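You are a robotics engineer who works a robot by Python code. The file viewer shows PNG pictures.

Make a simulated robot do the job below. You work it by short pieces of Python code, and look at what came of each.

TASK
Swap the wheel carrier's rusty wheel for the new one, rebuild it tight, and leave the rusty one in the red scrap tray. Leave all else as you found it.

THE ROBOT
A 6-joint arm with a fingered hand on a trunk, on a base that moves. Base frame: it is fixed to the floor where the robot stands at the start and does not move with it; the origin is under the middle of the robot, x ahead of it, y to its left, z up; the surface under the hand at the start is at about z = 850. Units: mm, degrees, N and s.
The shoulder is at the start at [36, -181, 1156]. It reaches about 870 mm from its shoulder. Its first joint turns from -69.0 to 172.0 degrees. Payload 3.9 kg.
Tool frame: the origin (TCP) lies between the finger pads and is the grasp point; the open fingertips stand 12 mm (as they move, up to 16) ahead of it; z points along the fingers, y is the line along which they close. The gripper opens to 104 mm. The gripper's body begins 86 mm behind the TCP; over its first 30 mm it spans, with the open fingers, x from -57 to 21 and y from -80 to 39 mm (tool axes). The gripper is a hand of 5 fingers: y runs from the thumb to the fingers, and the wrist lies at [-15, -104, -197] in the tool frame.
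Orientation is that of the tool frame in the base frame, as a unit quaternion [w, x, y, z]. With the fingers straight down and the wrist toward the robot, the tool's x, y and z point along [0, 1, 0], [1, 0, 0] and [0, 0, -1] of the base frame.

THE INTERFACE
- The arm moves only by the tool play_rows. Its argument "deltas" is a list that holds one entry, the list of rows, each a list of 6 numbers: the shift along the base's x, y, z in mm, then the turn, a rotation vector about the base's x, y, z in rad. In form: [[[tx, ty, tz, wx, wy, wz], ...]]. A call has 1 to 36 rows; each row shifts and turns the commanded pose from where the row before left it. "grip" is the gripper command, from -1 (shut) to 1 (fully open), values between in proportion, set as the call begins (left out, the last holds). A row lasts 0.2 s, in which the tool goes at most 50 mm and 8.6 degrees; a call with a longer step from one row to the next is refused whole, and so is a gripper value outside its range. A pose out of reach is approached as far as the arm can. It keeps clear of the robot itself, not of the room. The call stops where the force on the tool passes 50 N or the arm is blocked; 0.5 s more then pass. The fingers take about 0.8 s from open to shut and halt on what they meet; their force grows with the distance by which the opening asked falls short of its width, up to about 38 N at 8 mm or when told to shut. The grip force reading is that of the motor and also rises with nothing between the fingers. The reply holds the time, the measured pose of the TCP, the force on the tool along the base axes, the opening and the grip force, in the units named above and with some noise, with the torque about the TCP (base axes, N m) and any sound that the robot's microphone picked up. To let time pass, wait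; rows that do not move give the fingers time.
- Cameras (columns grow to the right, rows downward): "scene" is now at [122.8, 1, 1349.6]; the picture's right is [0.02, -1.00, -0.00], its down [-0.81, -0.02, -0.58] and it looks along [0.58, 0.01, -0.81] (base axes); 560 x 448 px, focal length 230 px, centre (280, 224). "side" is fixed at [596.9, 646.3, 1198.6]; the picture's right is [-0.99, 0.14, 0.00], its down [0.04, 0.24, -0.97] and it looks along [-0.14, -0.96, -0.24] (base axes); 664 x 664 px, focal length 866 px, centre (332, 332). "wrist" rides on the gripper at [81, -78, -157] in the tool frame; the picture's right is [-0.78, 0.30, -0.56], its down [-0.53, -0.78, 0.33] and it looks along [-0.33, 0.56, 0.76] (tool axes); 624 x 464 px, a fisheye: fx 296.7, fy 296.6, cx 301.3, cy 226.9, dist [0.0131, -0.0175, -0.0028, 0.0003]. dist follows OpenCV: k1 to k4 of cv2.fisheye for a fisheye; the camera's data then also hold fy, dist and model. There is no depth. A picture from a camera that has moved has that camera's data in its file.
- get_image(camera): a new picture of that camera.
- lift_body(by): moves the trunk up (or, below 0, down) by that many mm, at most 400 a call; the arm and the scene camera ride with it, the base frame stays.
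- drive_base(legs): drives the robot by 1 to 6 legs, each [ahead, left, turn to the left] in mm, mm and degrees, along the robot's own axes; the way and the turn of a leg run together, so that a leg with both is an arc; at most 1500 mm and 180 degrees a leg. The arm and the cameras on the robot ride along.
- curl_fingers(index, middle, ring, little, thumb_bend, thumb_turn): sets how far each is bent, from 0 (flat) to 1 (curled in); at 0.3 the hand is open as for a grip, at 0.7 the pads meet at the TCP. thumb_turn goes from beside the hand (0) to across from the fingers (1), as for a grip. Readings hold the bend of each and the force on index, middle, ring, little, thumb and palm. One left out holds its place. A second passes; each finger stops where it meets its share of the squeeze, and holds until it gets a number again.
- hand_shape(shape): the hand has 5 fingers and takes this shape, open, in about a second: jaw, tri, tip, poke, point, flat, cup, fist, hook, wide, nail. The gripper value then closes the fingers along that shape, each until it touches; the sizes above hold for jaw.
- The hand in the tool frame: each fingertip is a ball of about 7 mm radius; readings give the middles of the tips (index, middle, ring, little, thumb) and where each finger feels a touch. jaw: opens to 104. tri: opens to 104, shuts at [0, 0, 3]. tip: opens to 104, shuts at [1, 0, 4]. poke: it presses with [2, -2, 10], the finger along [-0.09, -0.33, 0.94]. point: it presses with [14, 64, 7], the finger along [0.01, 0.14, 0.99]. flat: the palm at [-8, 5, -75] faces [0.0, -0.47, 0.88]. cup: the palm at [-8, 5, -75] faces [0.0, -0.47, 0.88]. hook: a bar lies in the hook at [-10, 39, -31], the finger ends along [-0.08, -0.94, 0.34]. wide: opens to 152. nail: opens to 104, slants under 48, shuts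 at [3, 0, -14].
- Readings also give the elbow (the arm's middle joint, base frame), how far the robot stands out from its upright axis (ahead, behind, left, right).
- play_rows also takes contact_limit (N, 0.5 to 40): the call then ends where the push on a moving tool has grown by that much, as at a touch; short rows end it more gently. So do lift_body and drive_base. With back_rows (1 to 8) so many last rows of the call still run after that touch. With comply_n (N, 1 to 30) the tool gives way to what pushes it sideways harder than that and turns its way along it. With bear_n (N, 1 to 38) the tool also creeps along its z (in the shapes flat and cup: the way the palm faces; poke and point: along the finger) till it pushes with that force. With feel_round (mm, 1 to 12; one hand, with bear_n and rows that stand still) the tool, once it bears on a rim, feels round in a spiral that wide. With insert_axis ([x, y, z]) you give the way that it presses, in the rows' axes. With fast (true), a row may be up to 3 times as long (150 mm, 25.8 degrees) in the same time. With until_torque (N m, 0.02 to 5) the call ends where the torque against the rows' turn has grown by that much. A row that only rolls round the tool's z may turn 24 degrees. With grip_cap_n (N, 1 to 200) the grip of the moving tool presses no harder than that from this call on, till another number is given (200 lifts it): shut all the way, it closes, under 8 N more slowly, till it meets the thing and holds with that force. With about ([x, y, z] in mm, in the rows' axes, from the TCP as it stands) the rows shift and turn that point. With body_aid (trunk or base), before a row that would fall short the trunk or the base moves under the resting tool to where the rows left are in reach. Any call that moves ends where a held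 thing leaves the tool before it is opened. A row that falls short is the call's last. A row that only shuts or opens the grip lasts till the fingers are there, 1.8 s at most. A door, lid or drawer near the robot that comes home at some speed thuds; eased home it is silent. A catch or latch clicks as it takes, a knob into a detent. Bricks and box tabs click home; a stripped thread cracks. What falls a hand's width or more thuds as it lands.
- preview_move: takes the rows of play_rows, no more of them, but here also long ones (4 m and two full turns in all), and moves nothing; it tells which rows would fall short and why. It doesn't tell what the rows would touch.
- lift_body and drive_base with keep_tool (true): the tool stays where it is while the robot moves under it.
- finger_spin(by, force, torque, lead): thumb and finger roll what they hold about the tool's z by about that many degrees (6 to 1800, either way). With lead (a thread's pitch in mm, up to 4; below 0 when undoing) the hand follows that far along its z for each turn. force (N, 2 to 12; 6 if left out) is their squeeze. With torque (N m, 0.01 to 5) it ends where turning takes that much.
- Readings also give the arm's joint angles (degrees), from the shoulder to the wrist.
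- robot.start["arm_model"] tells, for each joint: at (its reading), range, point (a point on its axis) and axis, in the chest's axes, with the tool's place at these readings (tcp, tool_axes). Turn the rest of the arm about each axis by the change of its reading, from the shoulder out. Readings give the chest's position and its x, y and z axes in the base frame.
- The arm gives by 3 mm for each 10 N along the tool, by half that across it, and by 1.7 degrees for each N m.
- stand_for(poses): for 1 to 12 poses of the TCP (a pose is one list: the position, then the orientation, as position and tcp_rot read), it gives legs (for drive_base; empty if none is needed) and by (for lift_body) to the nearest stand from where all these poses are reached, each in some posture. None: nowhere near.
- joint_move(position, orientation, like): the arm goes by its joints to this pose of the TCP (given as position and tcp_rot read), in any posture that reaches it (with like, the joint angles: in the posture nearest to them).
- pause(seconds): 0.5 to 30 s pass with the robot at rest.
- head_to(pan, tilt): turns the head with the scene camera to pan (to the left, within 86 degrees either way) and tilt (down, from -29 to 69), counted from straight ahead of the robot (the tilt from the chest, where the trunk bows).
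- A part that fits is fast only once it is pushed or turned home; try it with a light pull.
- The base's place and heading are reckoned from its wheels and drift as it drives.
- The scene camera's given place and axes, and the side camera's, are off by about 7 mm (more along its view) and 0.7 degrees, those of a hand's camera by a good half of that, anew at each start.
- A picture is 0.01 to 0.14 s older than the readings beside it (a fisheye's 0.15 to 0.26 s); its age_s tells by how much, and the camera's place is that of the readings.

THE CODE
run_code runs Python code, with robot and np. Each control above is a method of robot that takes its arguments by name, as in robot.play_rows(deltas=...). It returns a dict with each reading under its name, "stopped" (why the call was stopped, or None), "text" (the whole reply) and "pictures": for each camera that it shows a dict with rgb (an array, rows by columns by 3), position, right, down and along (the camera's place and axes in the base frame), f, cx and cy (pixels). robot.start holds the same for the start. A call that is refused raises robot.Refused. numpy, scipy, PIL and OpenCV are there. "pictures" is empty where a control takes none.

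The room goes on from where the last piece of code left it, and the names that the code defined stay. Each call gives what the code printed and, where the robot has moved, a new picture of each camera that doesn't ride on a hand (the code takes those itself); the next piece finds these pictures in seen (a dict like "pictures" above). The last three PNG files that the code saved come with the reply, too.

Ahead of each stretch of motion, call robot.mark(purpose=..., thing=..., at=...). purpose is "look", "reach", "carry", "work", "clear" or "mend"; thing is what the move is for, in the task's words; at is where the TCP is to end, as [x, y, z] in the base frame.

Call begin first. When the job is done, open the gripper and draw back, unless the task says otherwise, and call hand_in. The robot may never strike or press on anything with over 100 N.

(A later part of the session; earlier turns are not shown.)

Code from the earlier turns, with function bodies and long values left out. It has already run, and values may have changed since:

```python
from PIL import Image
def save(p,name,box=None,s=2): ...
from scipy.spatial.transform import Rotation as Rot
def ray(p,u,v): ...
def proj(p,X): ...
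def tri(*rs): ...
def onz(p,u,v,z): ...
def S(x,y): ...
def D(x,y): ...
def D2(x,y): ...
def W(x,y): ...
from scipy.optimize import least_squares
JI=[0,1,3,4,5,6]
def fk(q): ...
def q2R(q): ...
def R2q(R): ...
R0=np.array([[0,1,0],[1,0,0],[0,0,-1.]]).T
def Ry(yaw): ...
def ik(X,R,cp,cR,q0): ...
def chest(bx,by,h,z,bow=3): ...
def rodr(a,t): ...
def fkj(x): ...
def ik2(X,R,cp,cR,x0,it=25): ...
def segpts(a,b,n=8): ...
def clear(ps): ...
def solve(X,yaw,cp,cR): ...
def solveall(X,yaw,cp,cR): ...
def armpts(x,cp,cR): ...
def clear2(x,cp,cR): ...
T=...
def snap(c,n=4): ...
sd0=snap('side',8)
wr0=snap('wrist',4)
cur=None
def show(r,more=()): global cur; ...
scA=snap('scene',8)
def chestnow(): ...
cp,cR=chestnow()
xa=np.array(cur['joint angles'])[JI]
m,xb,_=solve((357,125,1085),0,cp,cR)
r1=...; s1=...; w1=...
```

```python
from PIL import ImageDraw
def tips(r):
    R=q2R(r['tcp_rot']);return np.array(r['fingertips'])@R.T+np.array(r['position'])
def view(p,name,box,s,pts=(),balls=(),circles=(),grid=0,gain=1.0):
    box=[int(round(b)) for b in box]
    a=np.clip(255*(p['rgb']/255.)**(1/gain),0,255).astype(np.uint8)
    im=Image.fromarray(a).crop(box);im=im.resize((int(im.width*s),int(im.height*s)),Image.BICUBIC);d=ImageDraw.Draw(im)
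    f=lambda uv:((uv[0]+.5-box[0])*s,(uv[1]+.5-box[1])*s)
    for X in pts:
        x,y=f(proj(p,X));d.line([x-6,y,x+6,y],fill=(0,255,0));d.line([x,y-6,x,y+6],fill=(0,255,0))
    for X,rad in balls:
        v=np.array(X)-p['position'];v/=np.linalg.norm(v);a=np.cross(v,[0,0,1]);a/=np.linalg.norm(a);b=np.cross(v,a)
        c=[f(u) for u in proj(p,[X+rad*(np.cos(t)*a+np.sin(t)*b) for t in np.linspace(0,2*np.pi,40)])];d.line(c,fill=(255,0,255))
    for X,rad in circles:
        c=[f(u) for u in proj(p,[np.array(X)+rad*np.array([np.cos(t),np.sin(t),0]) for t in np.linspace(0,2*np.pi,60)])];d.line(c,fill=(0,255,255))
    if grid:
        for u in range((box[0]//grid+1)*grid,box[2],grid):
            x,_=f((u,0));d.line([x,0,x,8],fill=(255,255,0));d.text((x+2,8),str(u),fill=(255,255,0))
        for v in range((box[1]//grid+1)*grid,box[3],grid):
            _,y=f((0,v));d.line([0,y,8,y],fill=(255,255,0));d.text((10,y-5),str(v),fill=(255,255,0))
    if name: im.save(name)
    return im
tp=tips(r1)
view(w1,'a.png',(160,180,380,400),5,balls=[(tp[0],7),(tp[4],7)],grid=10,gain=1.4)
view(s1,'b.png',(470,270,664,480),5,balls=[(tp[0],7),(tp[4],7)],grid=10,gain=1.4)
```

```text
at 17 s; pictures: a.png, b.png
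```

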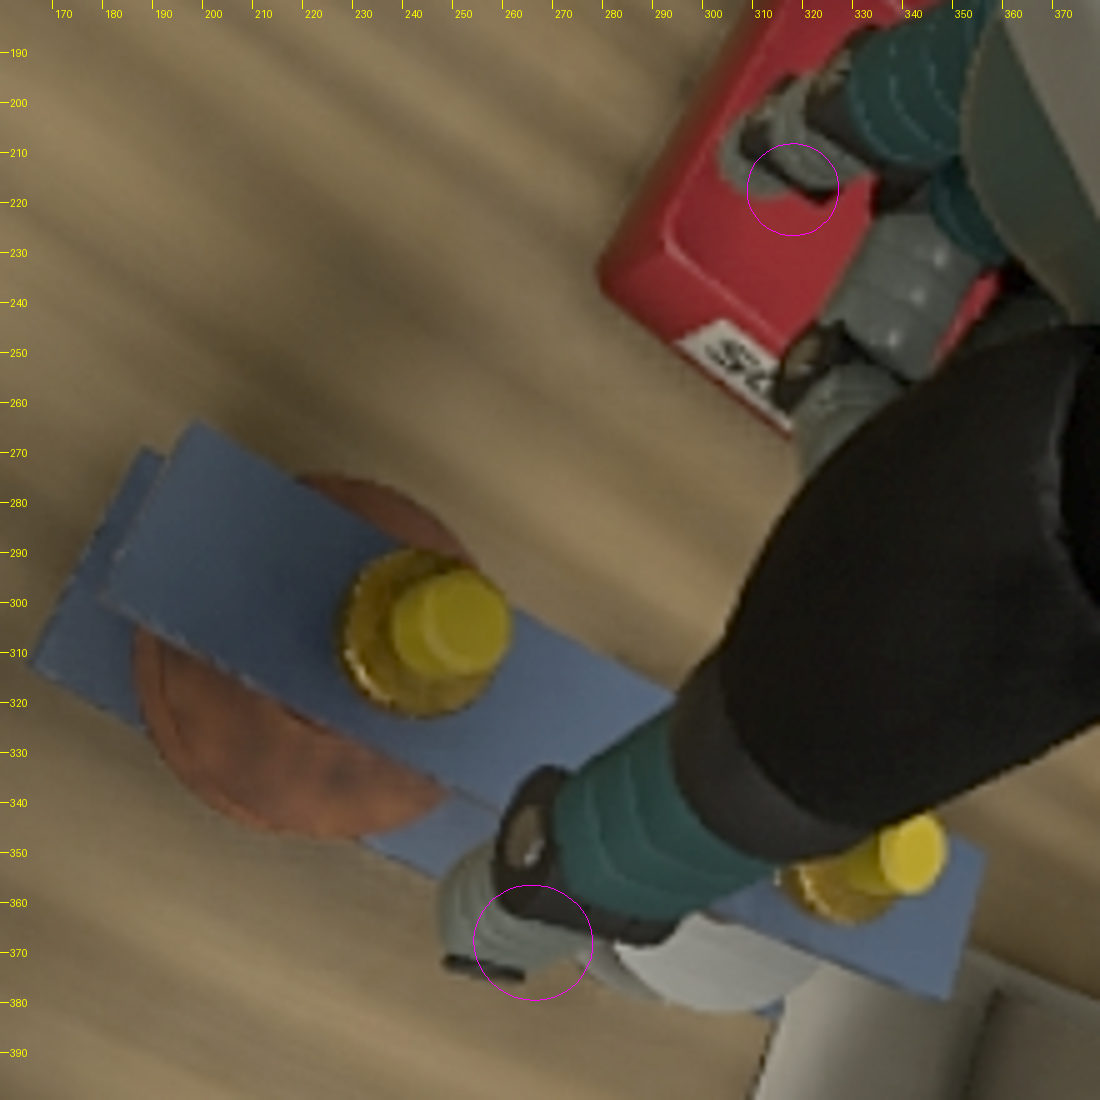

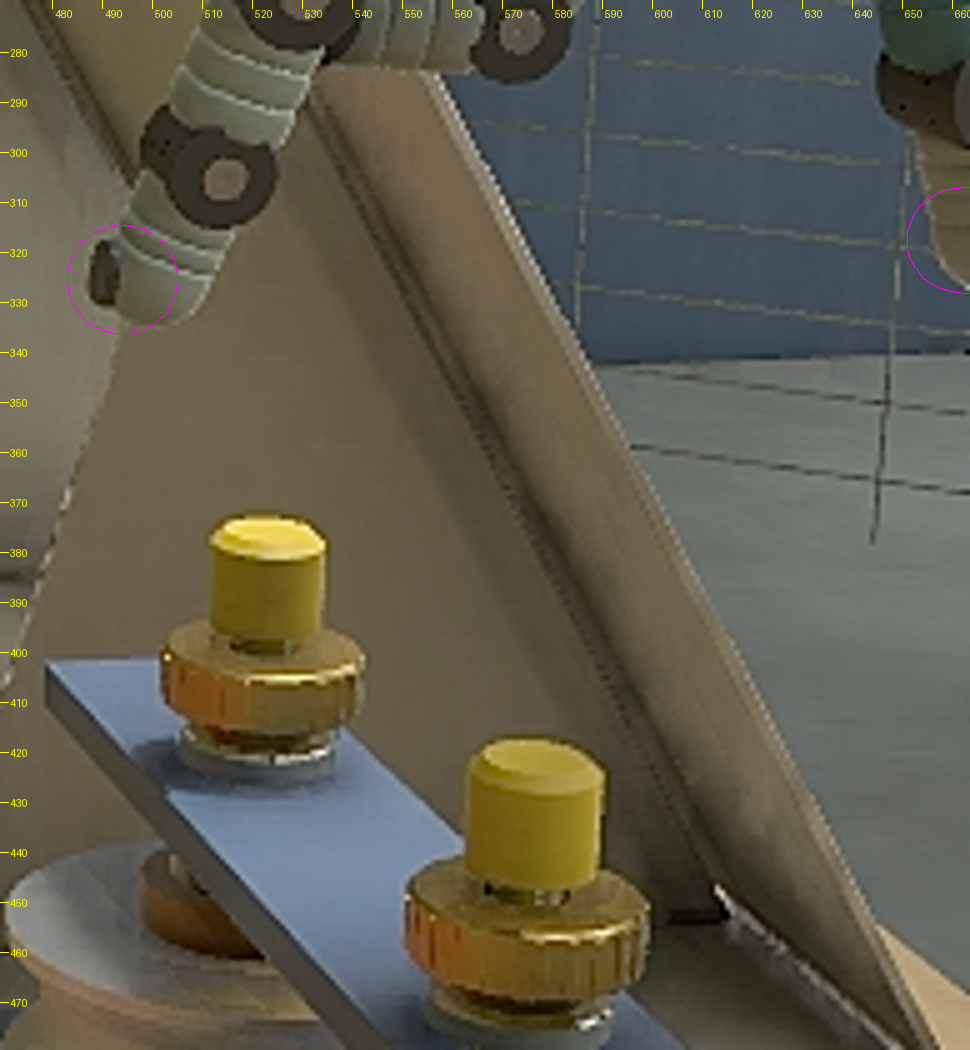

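```python
def corr_side(p,c):
    R=Rot.from_rotvec(np.radians(c[3:6])).as_matrix();q=dict(p)
    q['position']=np.array(p['position'])+c[:3]
    for k in('right','down','along'): q[k]=R@p[k]
    return q
def corr_wrist(p,c):
    B=np.array([p['right'],p['down'],p['along']]).T
    B2=B@Rot.from_rotvec(np.radians(c[3:6])).as_matrix();q=dict(p)
    q['position']=np.array(p['position'])+B@c[:3];q['right'],q['down'],q['along']=B2.T
    return q
# carrier params
names=['cx','cy','yaw','sp','L','Wt','zt','zc','Lb','Wb','zb']
g0=np.array([356,65,0,109,218,38,960,999,218,54,895.])
def feat(g,n):
    cx,cy,yaw,sp,L,Wt,zt,zc,Lb,Wb,zb=g
    d={'capL':(0,sp/2,zc),'capR':(0,-sp/2,zc),'tLF':(Wt/2,L/2,zt),'tLN':(-Wt/2,L/2,zt),'tRF':(Wt/2,-L/2,zt),'tRN':(-Wt/2,-L/2,zt),
       'bLF':(Wb/2,Lb/2,zb),'bLN':(-Wb/2,Lb/2,zb),'bRF':(Wb/2,-Lb/2,zb),'bRN':(-Wb/2,-Lb/2,zb)}[n]
    return Rot.from_euler('z',yaw,degrees=True).apply(d)+[cx,cy,0]
OBS=[] # (cam,p,target,uv,sigma)
tp=tips(r1)
for n,uv in dict(capL=(252.9,303.9),capR=(342.1,350.1),tLF=(199.1,263.5),tLN=(179.5,299.1),tRF=(356.9,349.5),tRN=(348.9,379.5),bLF=(188.9,268.9),bLN=(165.9,312.1)).items(): OBS.append(('w',w1,n,uv,.6))
OBS+=[('w',w1,tp[0],(312.5,210.1),1.),('w',w1,tp[4],(258.9,361.9),1.2),('s',s1,tp[0],(501.1,323.9),1.)]
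for n,uv in dict(capL=(576.7,421.9),capR=(523.1,376.1),tRF=(478.9,401.9),tLF=(576.75,510.75),tLN=(636,507.25),bLF=(556.5,602.5),bLN=(642,596.75),bRF=(465.4,471.6)).items(): OBS.append(('s',s1,n,uv,.5))
def bundle():
    global CS,CW,G
    def f(x):
        cs,cw,g=x[:6],x[6:12],x[12:];e=[]
        for c,p,t,uv,sg in OBS:
            q=corr_side(p,cs) if c=='s' else corr_wrist(p,cw)
            X=feat(g,t) if isinstance(t,str) else t
            e+=list((proj(q,X)-uv)/sg)
        return np.r_[e,cs[:3]/8,cs[3:]/.7,cw[:3]/3,cw[3:]/.35]
    s=least_squares(f,np.r_[np.zeros(12),g0]);CS,CW,G=s.x[:6],s.x[6:12],s.x[12:]
    sdv=np.sqrt(np.diag(np.linalg.inv(s.jac.T@s.jac)))
    print('side',CS.round(2).tolist(),'wrist',CW.round(2).tolist());print({n:(round(float(a),1),round(float(b),1)) for n,a,b in zip(names,G,sdv[12:])})
    print('res',s.fun[:-12].round(1));print('capL',feat(G,'capL'),'capR',feat(G,'capR'))
bundle()
cs_=lambda p:corr_side(p,CS)
cw_=lambda p:corr_wrist(p,CW)
```

```text
side [2.84, -0.5, -0.88, -0.04, -0.25, 0.08] wrist [4.36, 3.34, 1.08, -0.39, -0.03, 0.06]
{'cx': (351.9, 0.7), 'cy': (56.5, 1.1), 'yaw': (-1.1, 0.3), 'sp': (109.5, 1.2), 'L': (218.0, 1.8), 'Wt': (39.8, 0.5), 'zt': (952.7, 1.2), 'zc': (991.9, 1.0), 'Lb': (217.8, 1.7), 'Wb': (58.9, 0.6), 'zb': (887.7, 1.8)}
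res [ 0.7 -0.   1.1 -0.7 -0.7 -0.1  0.7 -0.6 -0.4  0.6 -0.7  0.2 -0.3  0.2 -0.4  0.6  0.1  0.8 -0.2 -0.2 -0.4 -0.4  0.4  0.5  0.5  0.2 -0.7  0.2  0.1 -0.1  0.2 -0.4 -0.3
  0.7 -0.3 -0.6  0.3 -0.4]
capL [353.  111.2 991.9] capR [350.9   1.8 991.9]
at 17 s; pictures: none, as the robot has not moved
```

```python
def gv(w): return float(np.clip(2*w/104-1,-1,1))
CMD={'p':np.array([357,122,1070.]),'R':R0}
def rows_to(p0,R0_,wps,step=40,ang=7,ease=True):
    # wps: list of (pos,R or None); returns smooth rows through the waypoints
    rows=[];p=np.array(p0,float);R=R0_
    for k,w in enumerate(wps):
        q=np.array(w[0],float);Rn=R if w[1] is None else w[1];st=w[2] if len(w)>2 else step
        rv=Rot.from_matrix(Rn@R.T).as_rotvec()
        n=max(1,int(np.ceil(max(np.linalg.norm(q-p)/st,np.degrees(np.linalg.norm(rv))/ang)-1e-6)))
        rows+=[list(map(float,np.r_[(q-p)/n,rv/n]))]*n
        p=q;R=Rn
    return rows,p,R
def here(): return np.array(cur['position'],float),q2R(cur['tcp_rot'])
def go(wps,step=40,still=0,more=(),frm=None,**kw):
    p0,Rr=here() if frm is None else frm
    rows,p,R=rows_to(p0,Rr,wps,step)
    rows+=[[0.]*6]*still
    r=robot.play_rows(deltas=[rows],**kw)
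    CMD['p'],CMD['R']=p,R
    return show(r,more)
def cmd(): return CMD['p'].copy(),CMD['R']
robot.mark(purpose='reach',thing='yellow guard over the rusty wheel',at=[353,111.2,987.5])
r2=go([((353,111.2,1012),R0)],step=25,grip=gv(40),still=1,more=['fingertips'])
w2=snap('wrist');s2=snap('side');tp=tips(r2)
cL=feat(G,'capL')
view(cw_(w2),'a.png',(220,220,360,360),7,balls=[(tp[0],7),(tp[4],7)],circles=[(cL,7.5)],grid=10,gain=1.4)
view(cs_(s2),'b.png',(510,360,650,500),7,balls=[(tp[0],7),(tp[4],7)],circles=[(cL,7.5),(cL-[0,0,16],8.7),(cL-[0,0,20],15.5),(cL-[0,0,30],15.5),(cL-[0,0,39.2],12)],grid=10,gain=1.4)
```

```text
stopped: None
time: 17.9 | position: [350.4, 112.1, 1014.0] | tcp_rot: [0.001, 0.707, 0.707, -0.001] | contact_force: [0.0, 0.5, 0.3] | torque: [-0.01, -0.01, 0.0] | grip_width: 39.2 | grasp_force: 0.1 | finger forces: [0.0, 0.1, 0.0, 0.0, 0.0, 0.0] | joint angles: [18.1, 22.3, 0.0, 105.8, 4.7, -90.9, 29.1] | fingertips: [[0.1, 25.0, 4.5], [-8.2, -4.6, -48.3], [-24.6, -7.4, -55.8], [-36.7, -9.2, -62.3], [0.1, -26.6, 2.8]]
  >> joints allow a turn about the tool's z of: [70.0, -110.0]
at 18 s; pictures: scene, side, a.png, b.png
```

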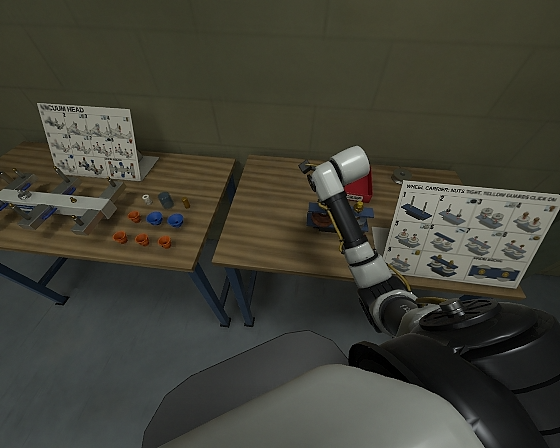

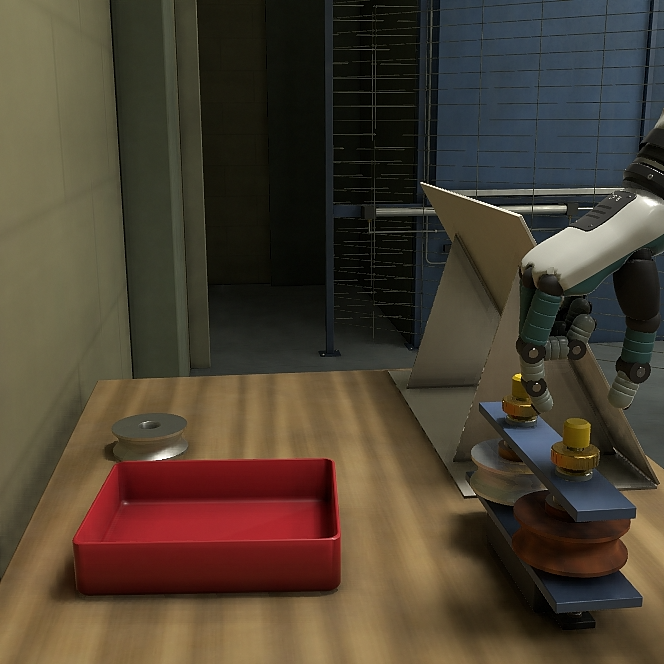

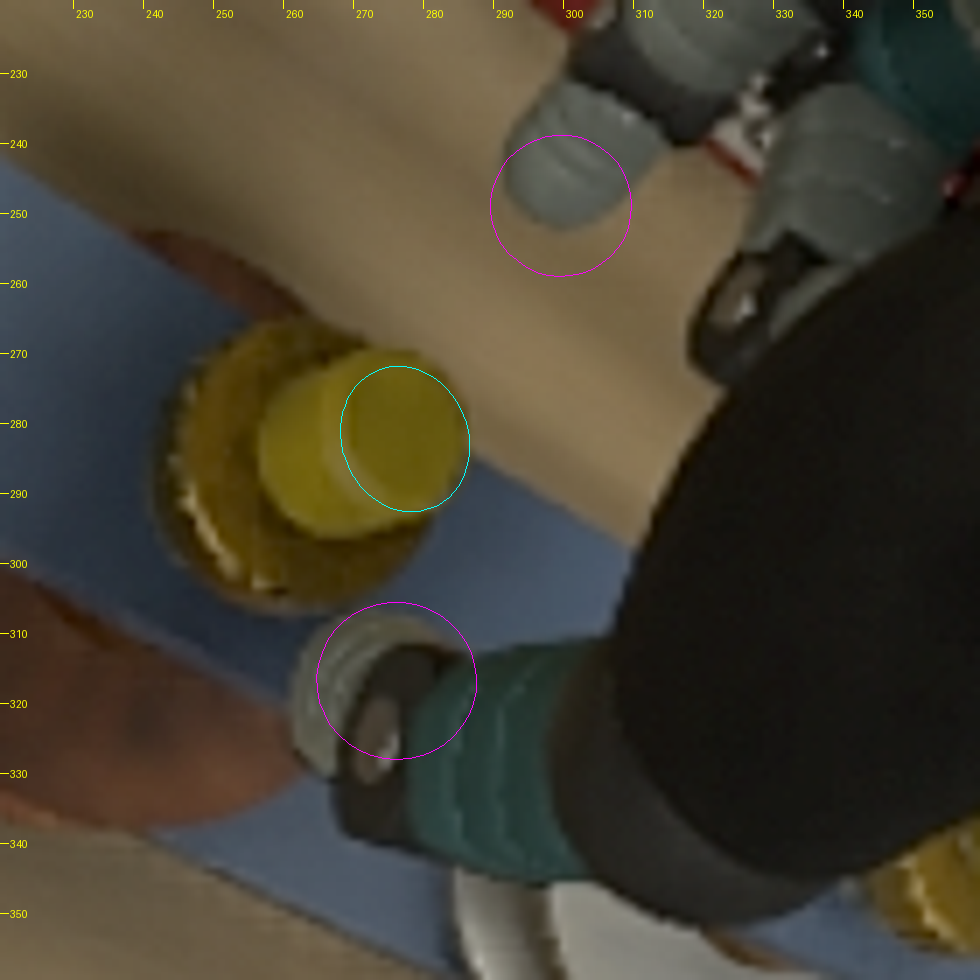

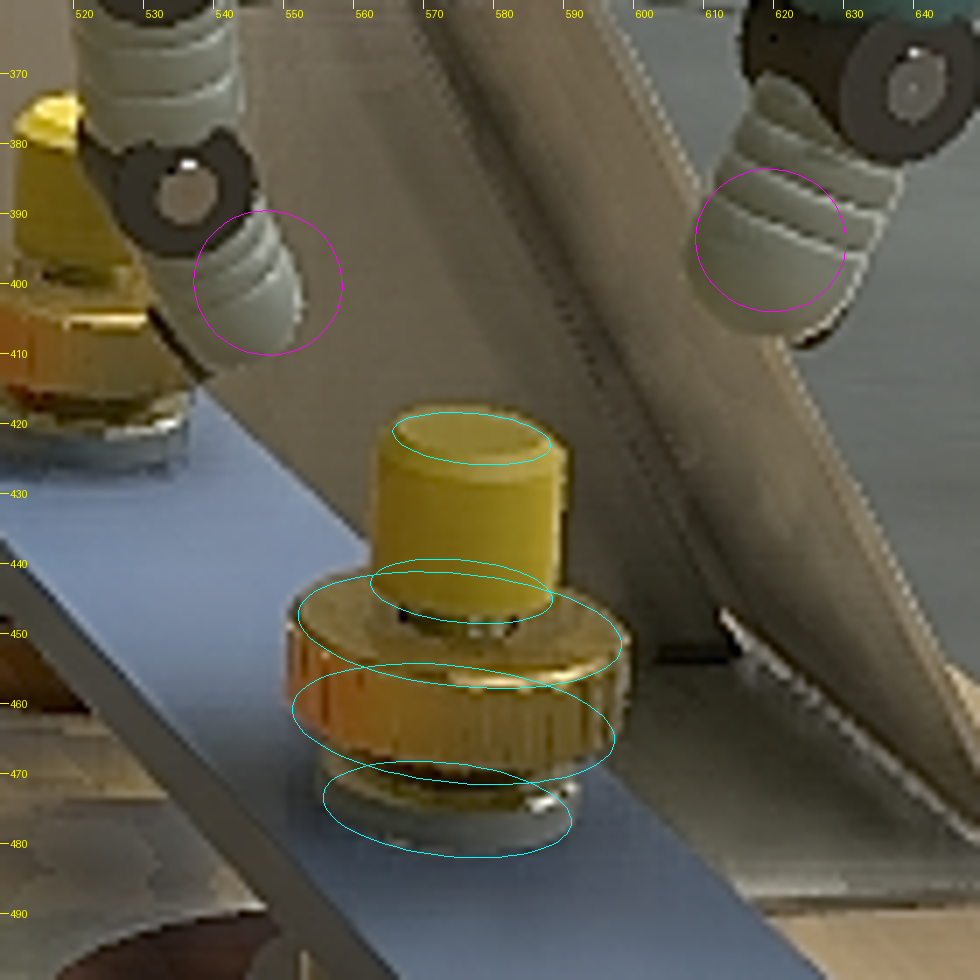

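```python
r=robot.get_image(camera='wrist');print(r['text'])
CAMT=q2R(r1['tcp_rot']).T@(w1['position']-np.array(r1['position']));print(CAMT)
print(w2['position']-R0@CAMT)
```

```text
taken
[  82.1  -77.3 -158.6]
[ 352.6  112.7 1012.8]
at 18 s; pictures: none, as the robot has not moved
```

```python
Rs=q2R(robot.start['tcp_rot']);BT=Rs.T@np.array([wr0['right'],wr0['down'],wr0['along']]).T;CAMT=Rs.T@(wr0['position']-np.array(robot.start['position']))
print(CAMT,BT.round(3).tolist())
def toolpose(p):
    B=np.array([p['right'],p['down'],p['along']]).T;U,_,V=np.linalg.svd(B@np.linalg.inv(BT));R=U@V
    return p['position']-R@CAMT,R
for p in (w1,w2,snap('wrist',1),snap('wrist',1)):
    X,R=toolpose(p);print(X,np.degrees(Rot.from_matrix(R@R0.T).as_rotvec()).round(2).tolist())
r=show(robot.pause(seconds=0.5),['fingertips'])
```

```text
[  81.6  -78.  -157.9] [[-0.778, -0.533, -0.334], [0.296, -0.779, 0.553], [-0.554, 0.331, 0.764]]
[ 358.9  122.8 1071.5] [0.15, -0.14, -0.02]
[ 353.9  112.7 1014.1] [-0.23, -0.2, 0.05]
[ 353.9  112.7 1014.1] [-0.23, -0.2, 0.05]
[ 353.9  112.7 1014.1] [-0.23, -0.2, 0.05]
stopped: None
time: 18.4 | position: [350.4, 111.9, 1014.1] | tcp_rot: [0.001, 0.707, 0.707, -0.001] | contact_force: [-0.7, 0.5, -0.4] | torque: [0.0, -0.01, -0.01] | grip_width: 38.4 | grasp_force: 0.1 | finger forces: [0.0, 0.1, 0.0, 0.0, 0.0, 0.0] | joint angles: [18.1, 22.3, 0.0, 105.8, 4.7, -90.9, 29.1] | fingertips: [[-0.1, 27.0, 4.5], [-9.0, -4.4, -46.7], [-25.1, -6.7, -55.4], [-36.7, -9.2, -62.3], [0.2, -27.5, 2.5]]
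  >> mean force: [-0.12, 0.27, 0.26]
at 18 s; pictures: scene, side
```

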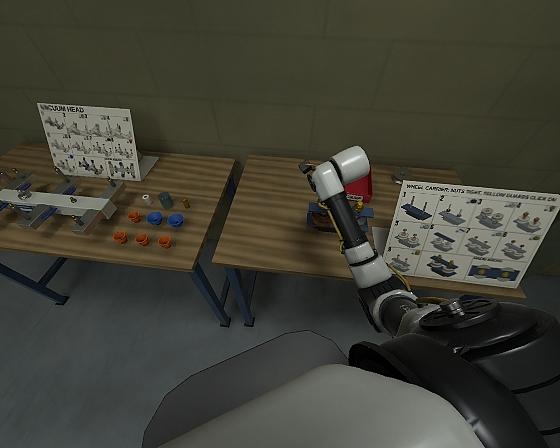

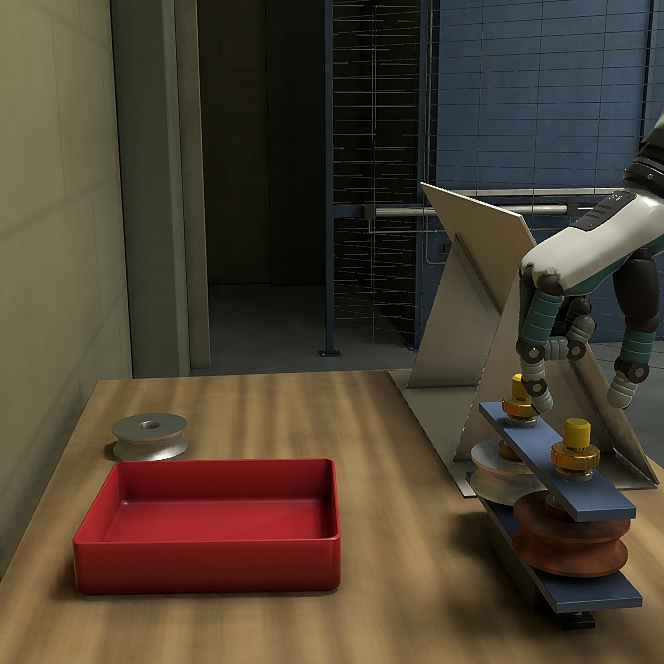

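```python
tp=tips(cur)
OBS+=[('w',w2,tp[0],(299.8,243.8),1.2),('w',w2,tp[4],(272.5,318.4),1.2),('w',w2,'capL',(277.1,281.2),.6),('s',s2,tp[0],(543.8,402.8),1.2),('s',s2,tp[4],(619.2,395.9),1.2)]
bundle()
```

```text
side [1.96, -4.94, -1.47, -0.04, -0.14, -0.01] wrist [5.44, 4.13, 1.84, -0.33, -0.14, 0.16]
{'cx': (351.6, 0.5), 'cy': (57.1, 0.8), 'yaw': (-1.1, 0.3), 'sp': (108.6, 1.0), 'L': (215.9, 1.4), 'Wt': (39.5, 0.4), 'zt': (954.5, 0.8), 'zc': (993.5, 0.6), 'Lb': (216.1, 1.4), 'Wb': (58.4, 0.6), 'zb': (890.1, 1.1)}
res [ 0.3 -0.4  1.1 -0.8 -0.8 -0.2  0.6 -0.7 -0.3  0.5 -0.7  0.3 -0.3  0.1 -0.4  0.5 -0.8  0.  -1.3 -0.5 -1.3  0.9  0.7  0.4  0.7  0.3 -0.7  0.5  0.  -0.3  0.2 -0.4 -0.3
  0.6 -0.6 -0.4  0.  -0.4  0.2  1.9  2.1 -0.7  0.3  0.6  0.2 -1.   1.2 -0.7]
capL [352.6 111.4 993.5] capR [350.5   2.8 993.5]
at 18 s; pictures: none, as the robot has not moved
```

```python
r=go([((352.6,111.4,1000),R0),((352.6,111.4,988.5),R0)],step=14,still=1,more=['fingertips'])
w3=snap('wrist');s3=snap('side');tp=tips(r);cL=feat(G,'capL')
print(toolpose(w3)[0])
view(cw_(w3),'a.png',(230,210,350,330),7,balls=[(tp[0],7),(tp[4],7)],circles=[(cL,7.5)],grid=10,gain=1.4)
view(cs_(s3),'b.png',(510,380,650,500),7,balls=[(tp[0],7),(tp[4],7)],circles=[(cL,7.5)],grid=10,gain=1.4)
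```

```text
stopped: None
time: 19.4 | position: [353.5, 110.1, 985.8] | tcp_rot: [0.001, 0.708, 0.706, -0.001] | contact_force: [0.4, 0.1, -0.8] | torque: [0.0, 0.01, 0.0] | grip_width: 38.4 | grasp_force: 0.0 | finger forces: [0.0, 0.0, 0.0, 0.0, 0.0, 0.0] | joint angles: [16.3, 21.7, 0.0, 102.9, 3.9, -86.3, 29.3] | fingertips: [[-0.1, 27.0, 4.5], [-9.0, -4.4, -46.7], [-25.1, -6.7, -55.4], [-36.7, -9.2, -62.3], [0.2, -27.5, 2.5]]
  >> joints allow a turn about the tool's z of: [80.0, -120.0]
[355.7 108.8 987. ]
at 19 s; pictures: scene, side, a.png, b.png
```

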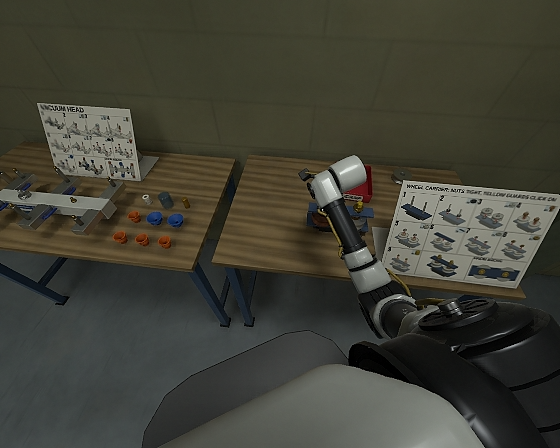

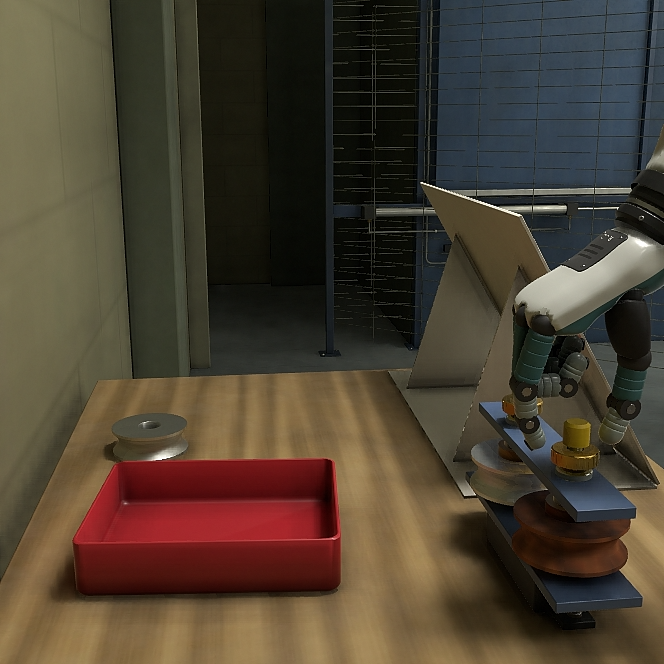

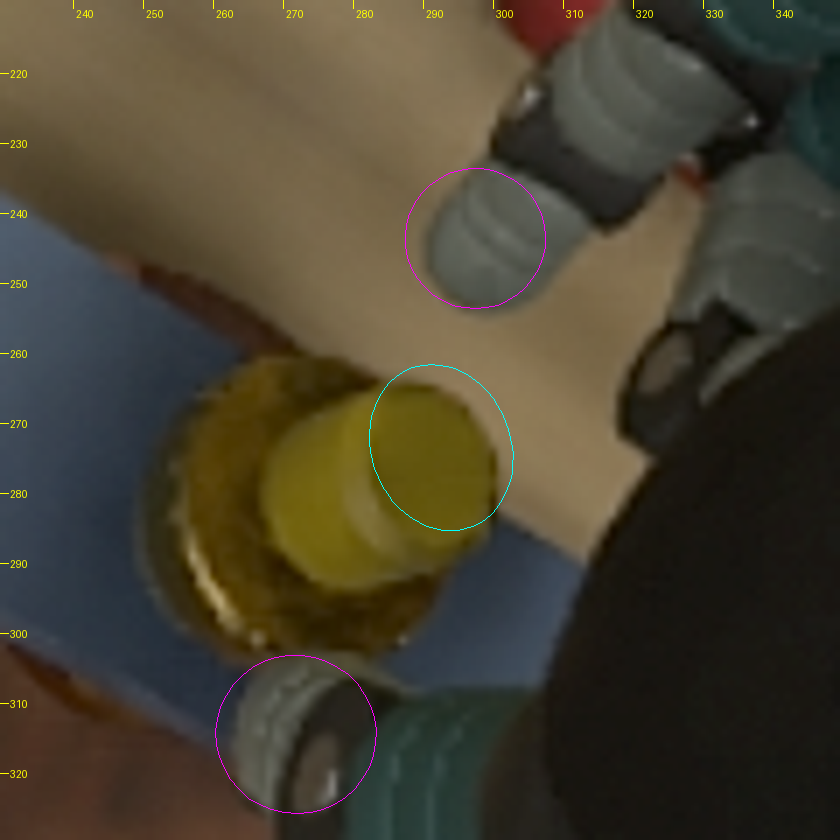

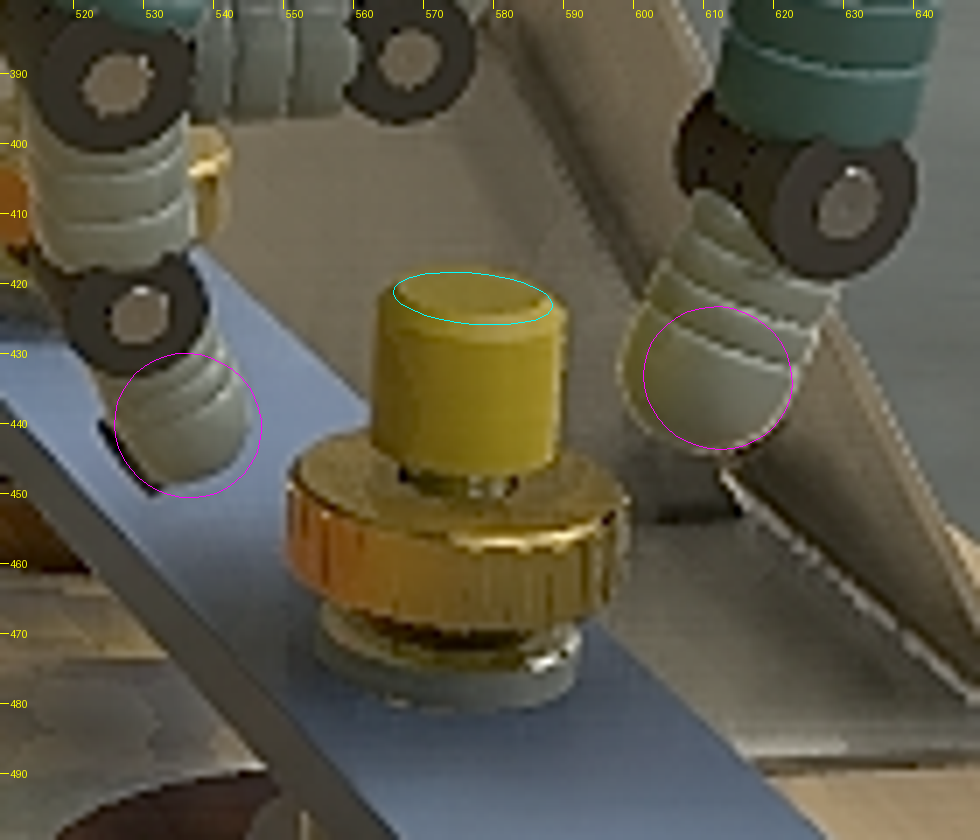

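```python
r3=cur
def camfrom(p,r):
    q=dict(p);R=q2R(r['tcp_rot']);q['position']=np.array(r['position'])+R@CAMT;B=R@BT;q['right'],q['down'],q['along']=B.T;return q
ob=[(252.9,303.9),(277.1,281.2),(291.5,275.1)]
for p,r,o in zip((w1,w2,w3),(r1,r2,r3),ob):
    print(proj(cw_(p),cL)-o,proj(cw_(camfrom(p,r)),cL)-o,p['age_s'], np.degrees(Rot.from_matrix(toolpose(p)[1]@R0.T).as_rotvec()).round(2).tolist(),np.degrees(Rot.from_matrix(q2R(r['tcp_rot'])@R0.T).as_rotvec()).round(2).tolist())
for r in (r1,r2,r3):
    cp_,cR_=np.array(r['chest position']),np.array(r['chest axes']).T
    p,Rr,_,_=fkj(np.array(r['joint angles'])[JI]);print(cR_@p+cp_-r['position'],r['chest position'],r['robot x, y, heading'])
```

```text
[ 0.2 -0.2] [ 1.4 -1.5] 0.224 [0.15, -0.14, -0.02] [0.32, 0.0, 0.0]
[0.2 0.3] [ 1.3 -4.5] 0.246 [-0.23, -0.2, 0.05] [-0.16, 0.0, 0.0]
[ 1.3 -1.7] [ 5.  -4.2] 0.233 [-0.34, -0.12, 0.01] [-0.16, 0.0, -0.16]
[-3.4 -1.9  2.3] [-293.5, 196.6, 1335.7] [-269.6, 215.2, 28.3]
[-1.1 -1.6  1.8] [-293.6, 196.6, 1335.7] [-269.6, 215.2, 28.3]
[-1.  -1.4  3.9] [-293.7, 196.4, 1335.7] [-269.6, 215.2, 28.3]
at 19 s; pictures: none, as the robot has not moved
```

```python
r3=show(robot.pause(seconds=0.5),['fingertips'])
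w3=snap('wrist');s3=snap('side');print(toolpose(w3)[0])
def tipsc(r,p):
    X,R=toolpose(p);return np.array(r['fingertips'])@R.T+X
tp=tips(r3)
view(cw_(w3),'a.png',(240,220,340,330),9,balls=[(tp[0],7),(tp[4],7)],circles=[(cL,7.5)],grid=10,gain=1.7)
view(cs_(s3),'b.png',(515,400,635,490),9,balls=[(tp[0],7),(tp[4],7)],circles=[(cL,7.5)],grid=10,gain=1.4)
```

```text
stopped: None
time: 19.9 | position: [353.4, 110.3, 985.9] | tcp_rot: [0.001, 0.707, 0.707, -0.001] | contact_force: [0.0, -0.2, 0.7] | torque: [0.03, 0.0, -0.01] | grip_width: 38.4 | grasp_force: 0.1 | finger forces: [0.1, 0.0, 0.0, 0.0, 0.0, 0.1] | joint angles: [16.2, 21.7, 0.0, 102.9, 3.9, -86.3, 29.3] | fingertips: [[-0.1, 27.0, 4.5], [-9.0, -4.4, -46.7], [-25.1, -6.7, -55.4], [-36.7, -9.2, -62.3], [0.2, -27.5, 2.5]]
  >> mean force: [-0.09, 0.0, -0.16]
[355.7 108.9 987.2]
at 20 s; pictures: scene, side, a.png, b.png
```

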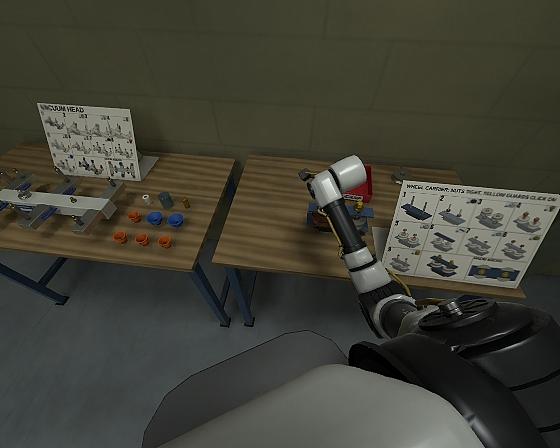

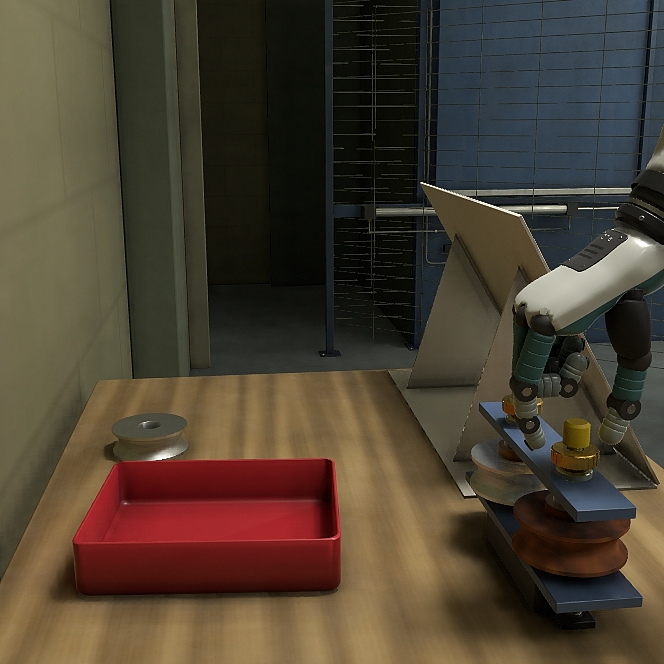

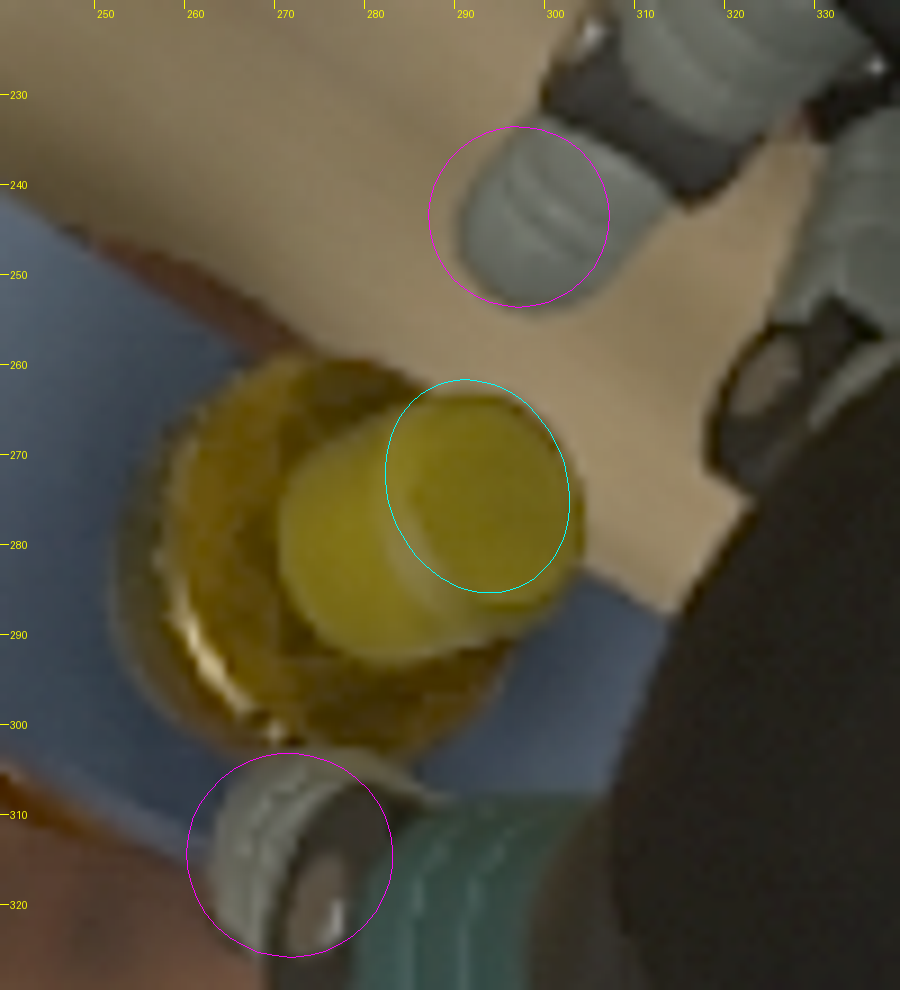

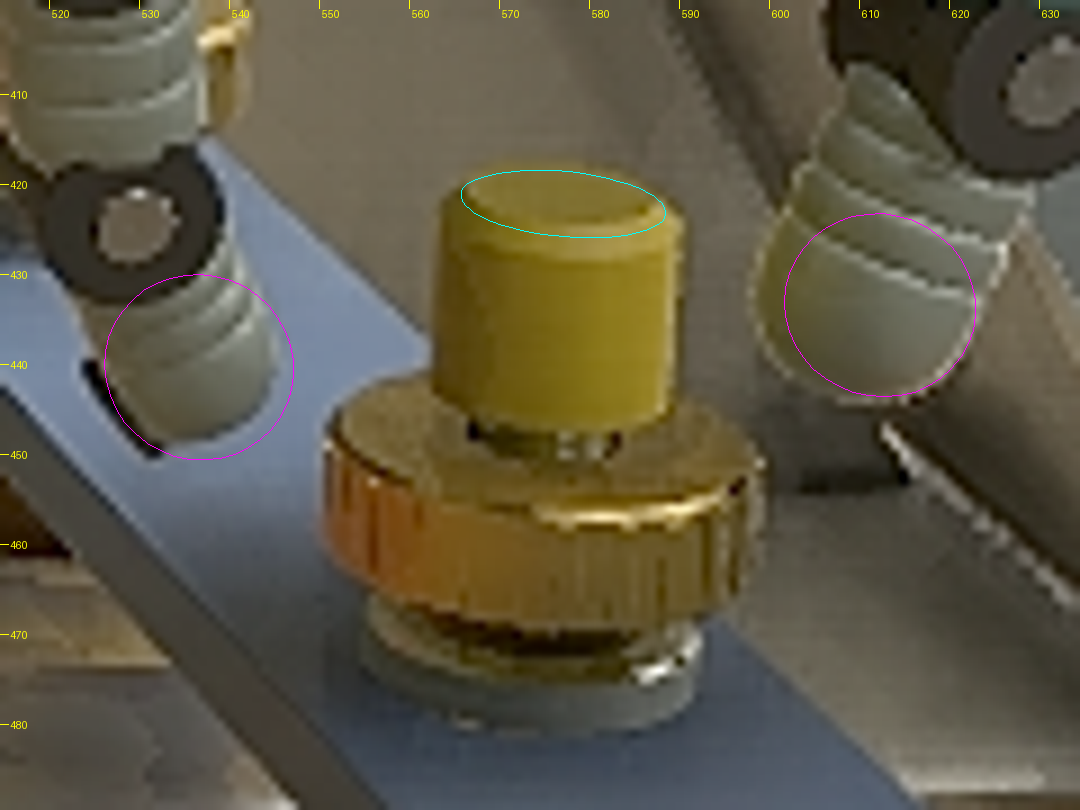

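```python
base=[o for o in OBS if isinstance(o[2],str) and o[1] is not w2]+[('w',w3,'capL',(294.2,274.4),.6)]
for mode in ('rep','cam'):
    t1=tips(r1) if mode=='rep' else tipsc(r1,w1);t3=tips(r3) if mode=='rep' else tipsc(r3,w3)
    OBS=base+[('w',w1,t1[0],(312.5,210.1),1.2),('w',w1,t1[4],(258.9,361.9),1.2),('s',s1,t1[0],(501.1,323.9),1.),
      ('w',w3,t3[0],(298.7,245.7),1),('w',w3,t3[4],(274.5,314.5),1),('s',s3,t3[0],(535.3,439.3),1),('s',s3,t3[4],(610.7,432.3),1)]
    print(mode);bundle()
```

```text
rep
side [2.22, -0.84, -1.33, -0.09, -0.13, 0.08] wrist [3.53, 3.03, 0.22, -0.39, 0.06, 0.02]
{'cx': (351.5, 0.4), 'cy': (57.3, 0.7), 'yaw': (-1.1, 0.3), 'sp': (109.0, 1.0), 'L': (217.7, 1.3), 'Wt': (39.7, 0.4), 'zt': (953.8, 0.6), 'zc': (993.0, 0.5), 'Lb': (217.6, 1.3), 'Wb': (58.7, 0.5), 'zb': (889.0, 0.9)}
res [ 1.2  0.2  1.  -0.7 -0.6 -0.1  0.8 -0.7 -0.4  0.7 -0.7  0.3 -0.4  0.1 -0.4  0.5  0.4  0.1  0.7  0.3 -0.8  0.3  0.2 -0.2  0.3 -0.3 -0.4  0.5 -0.6 -0.4  0.  -0.5 -0.8
  0.   0.6  1.1  0.7 -0.4 -1.5  0.4  0.2 -1.  -0.6  0.6  1.  -0.2  0.8  0. ]
capL [352.5 111.8 993. ] capR [350.4   2.9 993. ]
cam
side [1.56, -3.0, -1.55, -0.19, -0.19, 0.23] wrist [5.03, 1.68, 0.33, -0.36, 0.18, -0.01]
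{'cx': (353.5, 0.4), 'cy': (56.3, 0.7), 'yaw': (-1.0, 0.3), 'sp': (109.3, 1.0), 'L': (217.9, 1.3), 'Wt': (39.6, 0.4), 'zt': (955.3, 0.6), 'zc': (994.3, 0.5), 'Lb': (217.5, 1.3), 'Wb': (58.5, 0.5), 'zb': (890.8, 0.9)}
res [ 1.1  0.1  1.1 -0.8 -0.7 -0.   0.9 -0.7 -0.5  0.7 -0.6  0.1 -0.4  0.3 -0.3  0.5  0.2  0.2  0.5  0.3 -0.8  0.3  0.  -0.2  0.4 -0.3 -0.4  0.6 -0.3 -0.4  0.4 -0.5 -0.5
 -0.1 -0.5  1.3 -0.8  0.2 -0.4  0.2  1.  -1.1  0.3  0.3 -0.  -0.4  0.1  0. ]
capL [354.5 110.9 994.3] capR [352.5   1.6 994.3]
at 20 s; pictures: none, as the robot has not moved
```

```python
def rel(d,n=1,still=0,rv=(0,0,0),more=(),**kw):
    rows=[list(map(float,np.r_[np.array(d)/n,np.array(rv)/n]))]*n+[[0.]*6]*still
    return show(robot.play_rows(deltas=[rows],**kw),more)
def pose():
    p=robot.get_image(camera='wrist')['pictures']['wrist'];X,R=toolpose(p)
    return X,R
def ppose():
    X,R=pose();print('campose',X,np.degrees(Rot.from_matrix(R@R0.T).as_rotvec()).round(2).tolist());return X
def look(C,wbox=(240,220,340,330),sbox=None,circles=(),ws=9,ss=8,gain=1.5,pts=()):
    global wl,sl
    wl=snap('wrist',3);sl=snap('side',3);tp=tipsc(cur,wl)
    b=[(tp[0],7),(tp[4],7)]
    view(cw_(wl),'a.png',wbox,ws,balls=b,circles=circles,grid=10,gain=gain+.2,pts=pts)
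    if sbox is None:
        u,v=proj(cs_(sl),C);sbox=(u-60,v-50,u+60,v+50)
    view(cs_(sl),'b.png',sbox,ss,balls=b,circles=circles,grid=10,gain=gain,pts=pts)
rel((-1,1.7,1.5));ppose()
r=rel((0,0,0),still=3,grip=-1,grip_cap_n=15,more=['fingertips']);X=ppose()
cL=feat(G,'capL');cR_=feat(G,'capR')
look(cL,circles=[(cL,7.5)])
```

```text
stopped: None
time: 20.4 | position: [353.3, 112.9, 988.4] | tcp_rot: [0.001, 0.707, 0.707, -0.001] | contact_force: [0.3, -0.4, 0.6] | torque: [0.02, 0.02, -0.01] | grip_width: 38.4 | grasp_force: 0.1 | finger forces: [0.0, 0.0, 0.0, 0.0, 0.1, 0.0] | joint angles: [16.2, 21.5, 0.0, 103.2, 3.7, -86.6, 29.3]
  >> joints allow a turn about the tool's z of: [80.0, -120.0]
campose [355.4 111.8 988.8] [-0.21, -0.21, 0.02]
stopped: None
time: 22.8 | position: [352.7, 119.4, 987.4] | tcp_rot: [-0.004, 0.706, 0.709, 0.002] | contact_force: [-3.1, 11.8, -0.3] | torque: [0.05, 0.01, -0.03] | grip_width: 8.1 | grasp_force: 15.3 | finger forces: [13.2, 0.1, 0.0, 0.1, 11.6, 0.0] | joint angles: [16.2, 21.2, 0.0, 103.3, 4.1, -86.3, 29.4] | fingertips: [[5.0, 3.3, 2.2], [-8.8, -2.1, -56.9], [-25.1, -7.6, -63.8], [-37.2, -6.8, -69.4], [1.6, -10.2, 2.3]]
  >> mean force: [-1.27, 3.53, 0.11]
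  >> touch: [[1.1, 0.7, 2.2], -, -, -, [-1.1, -6.5, 2.5]]
  >> joints allow a turn about the tool's z of: [80.0, -120.0]
campose [355.2 119.2 986.2] [0.4, -0.05, 0.3]
at 23 s; pictures: scene, side, a.png, b.png
```

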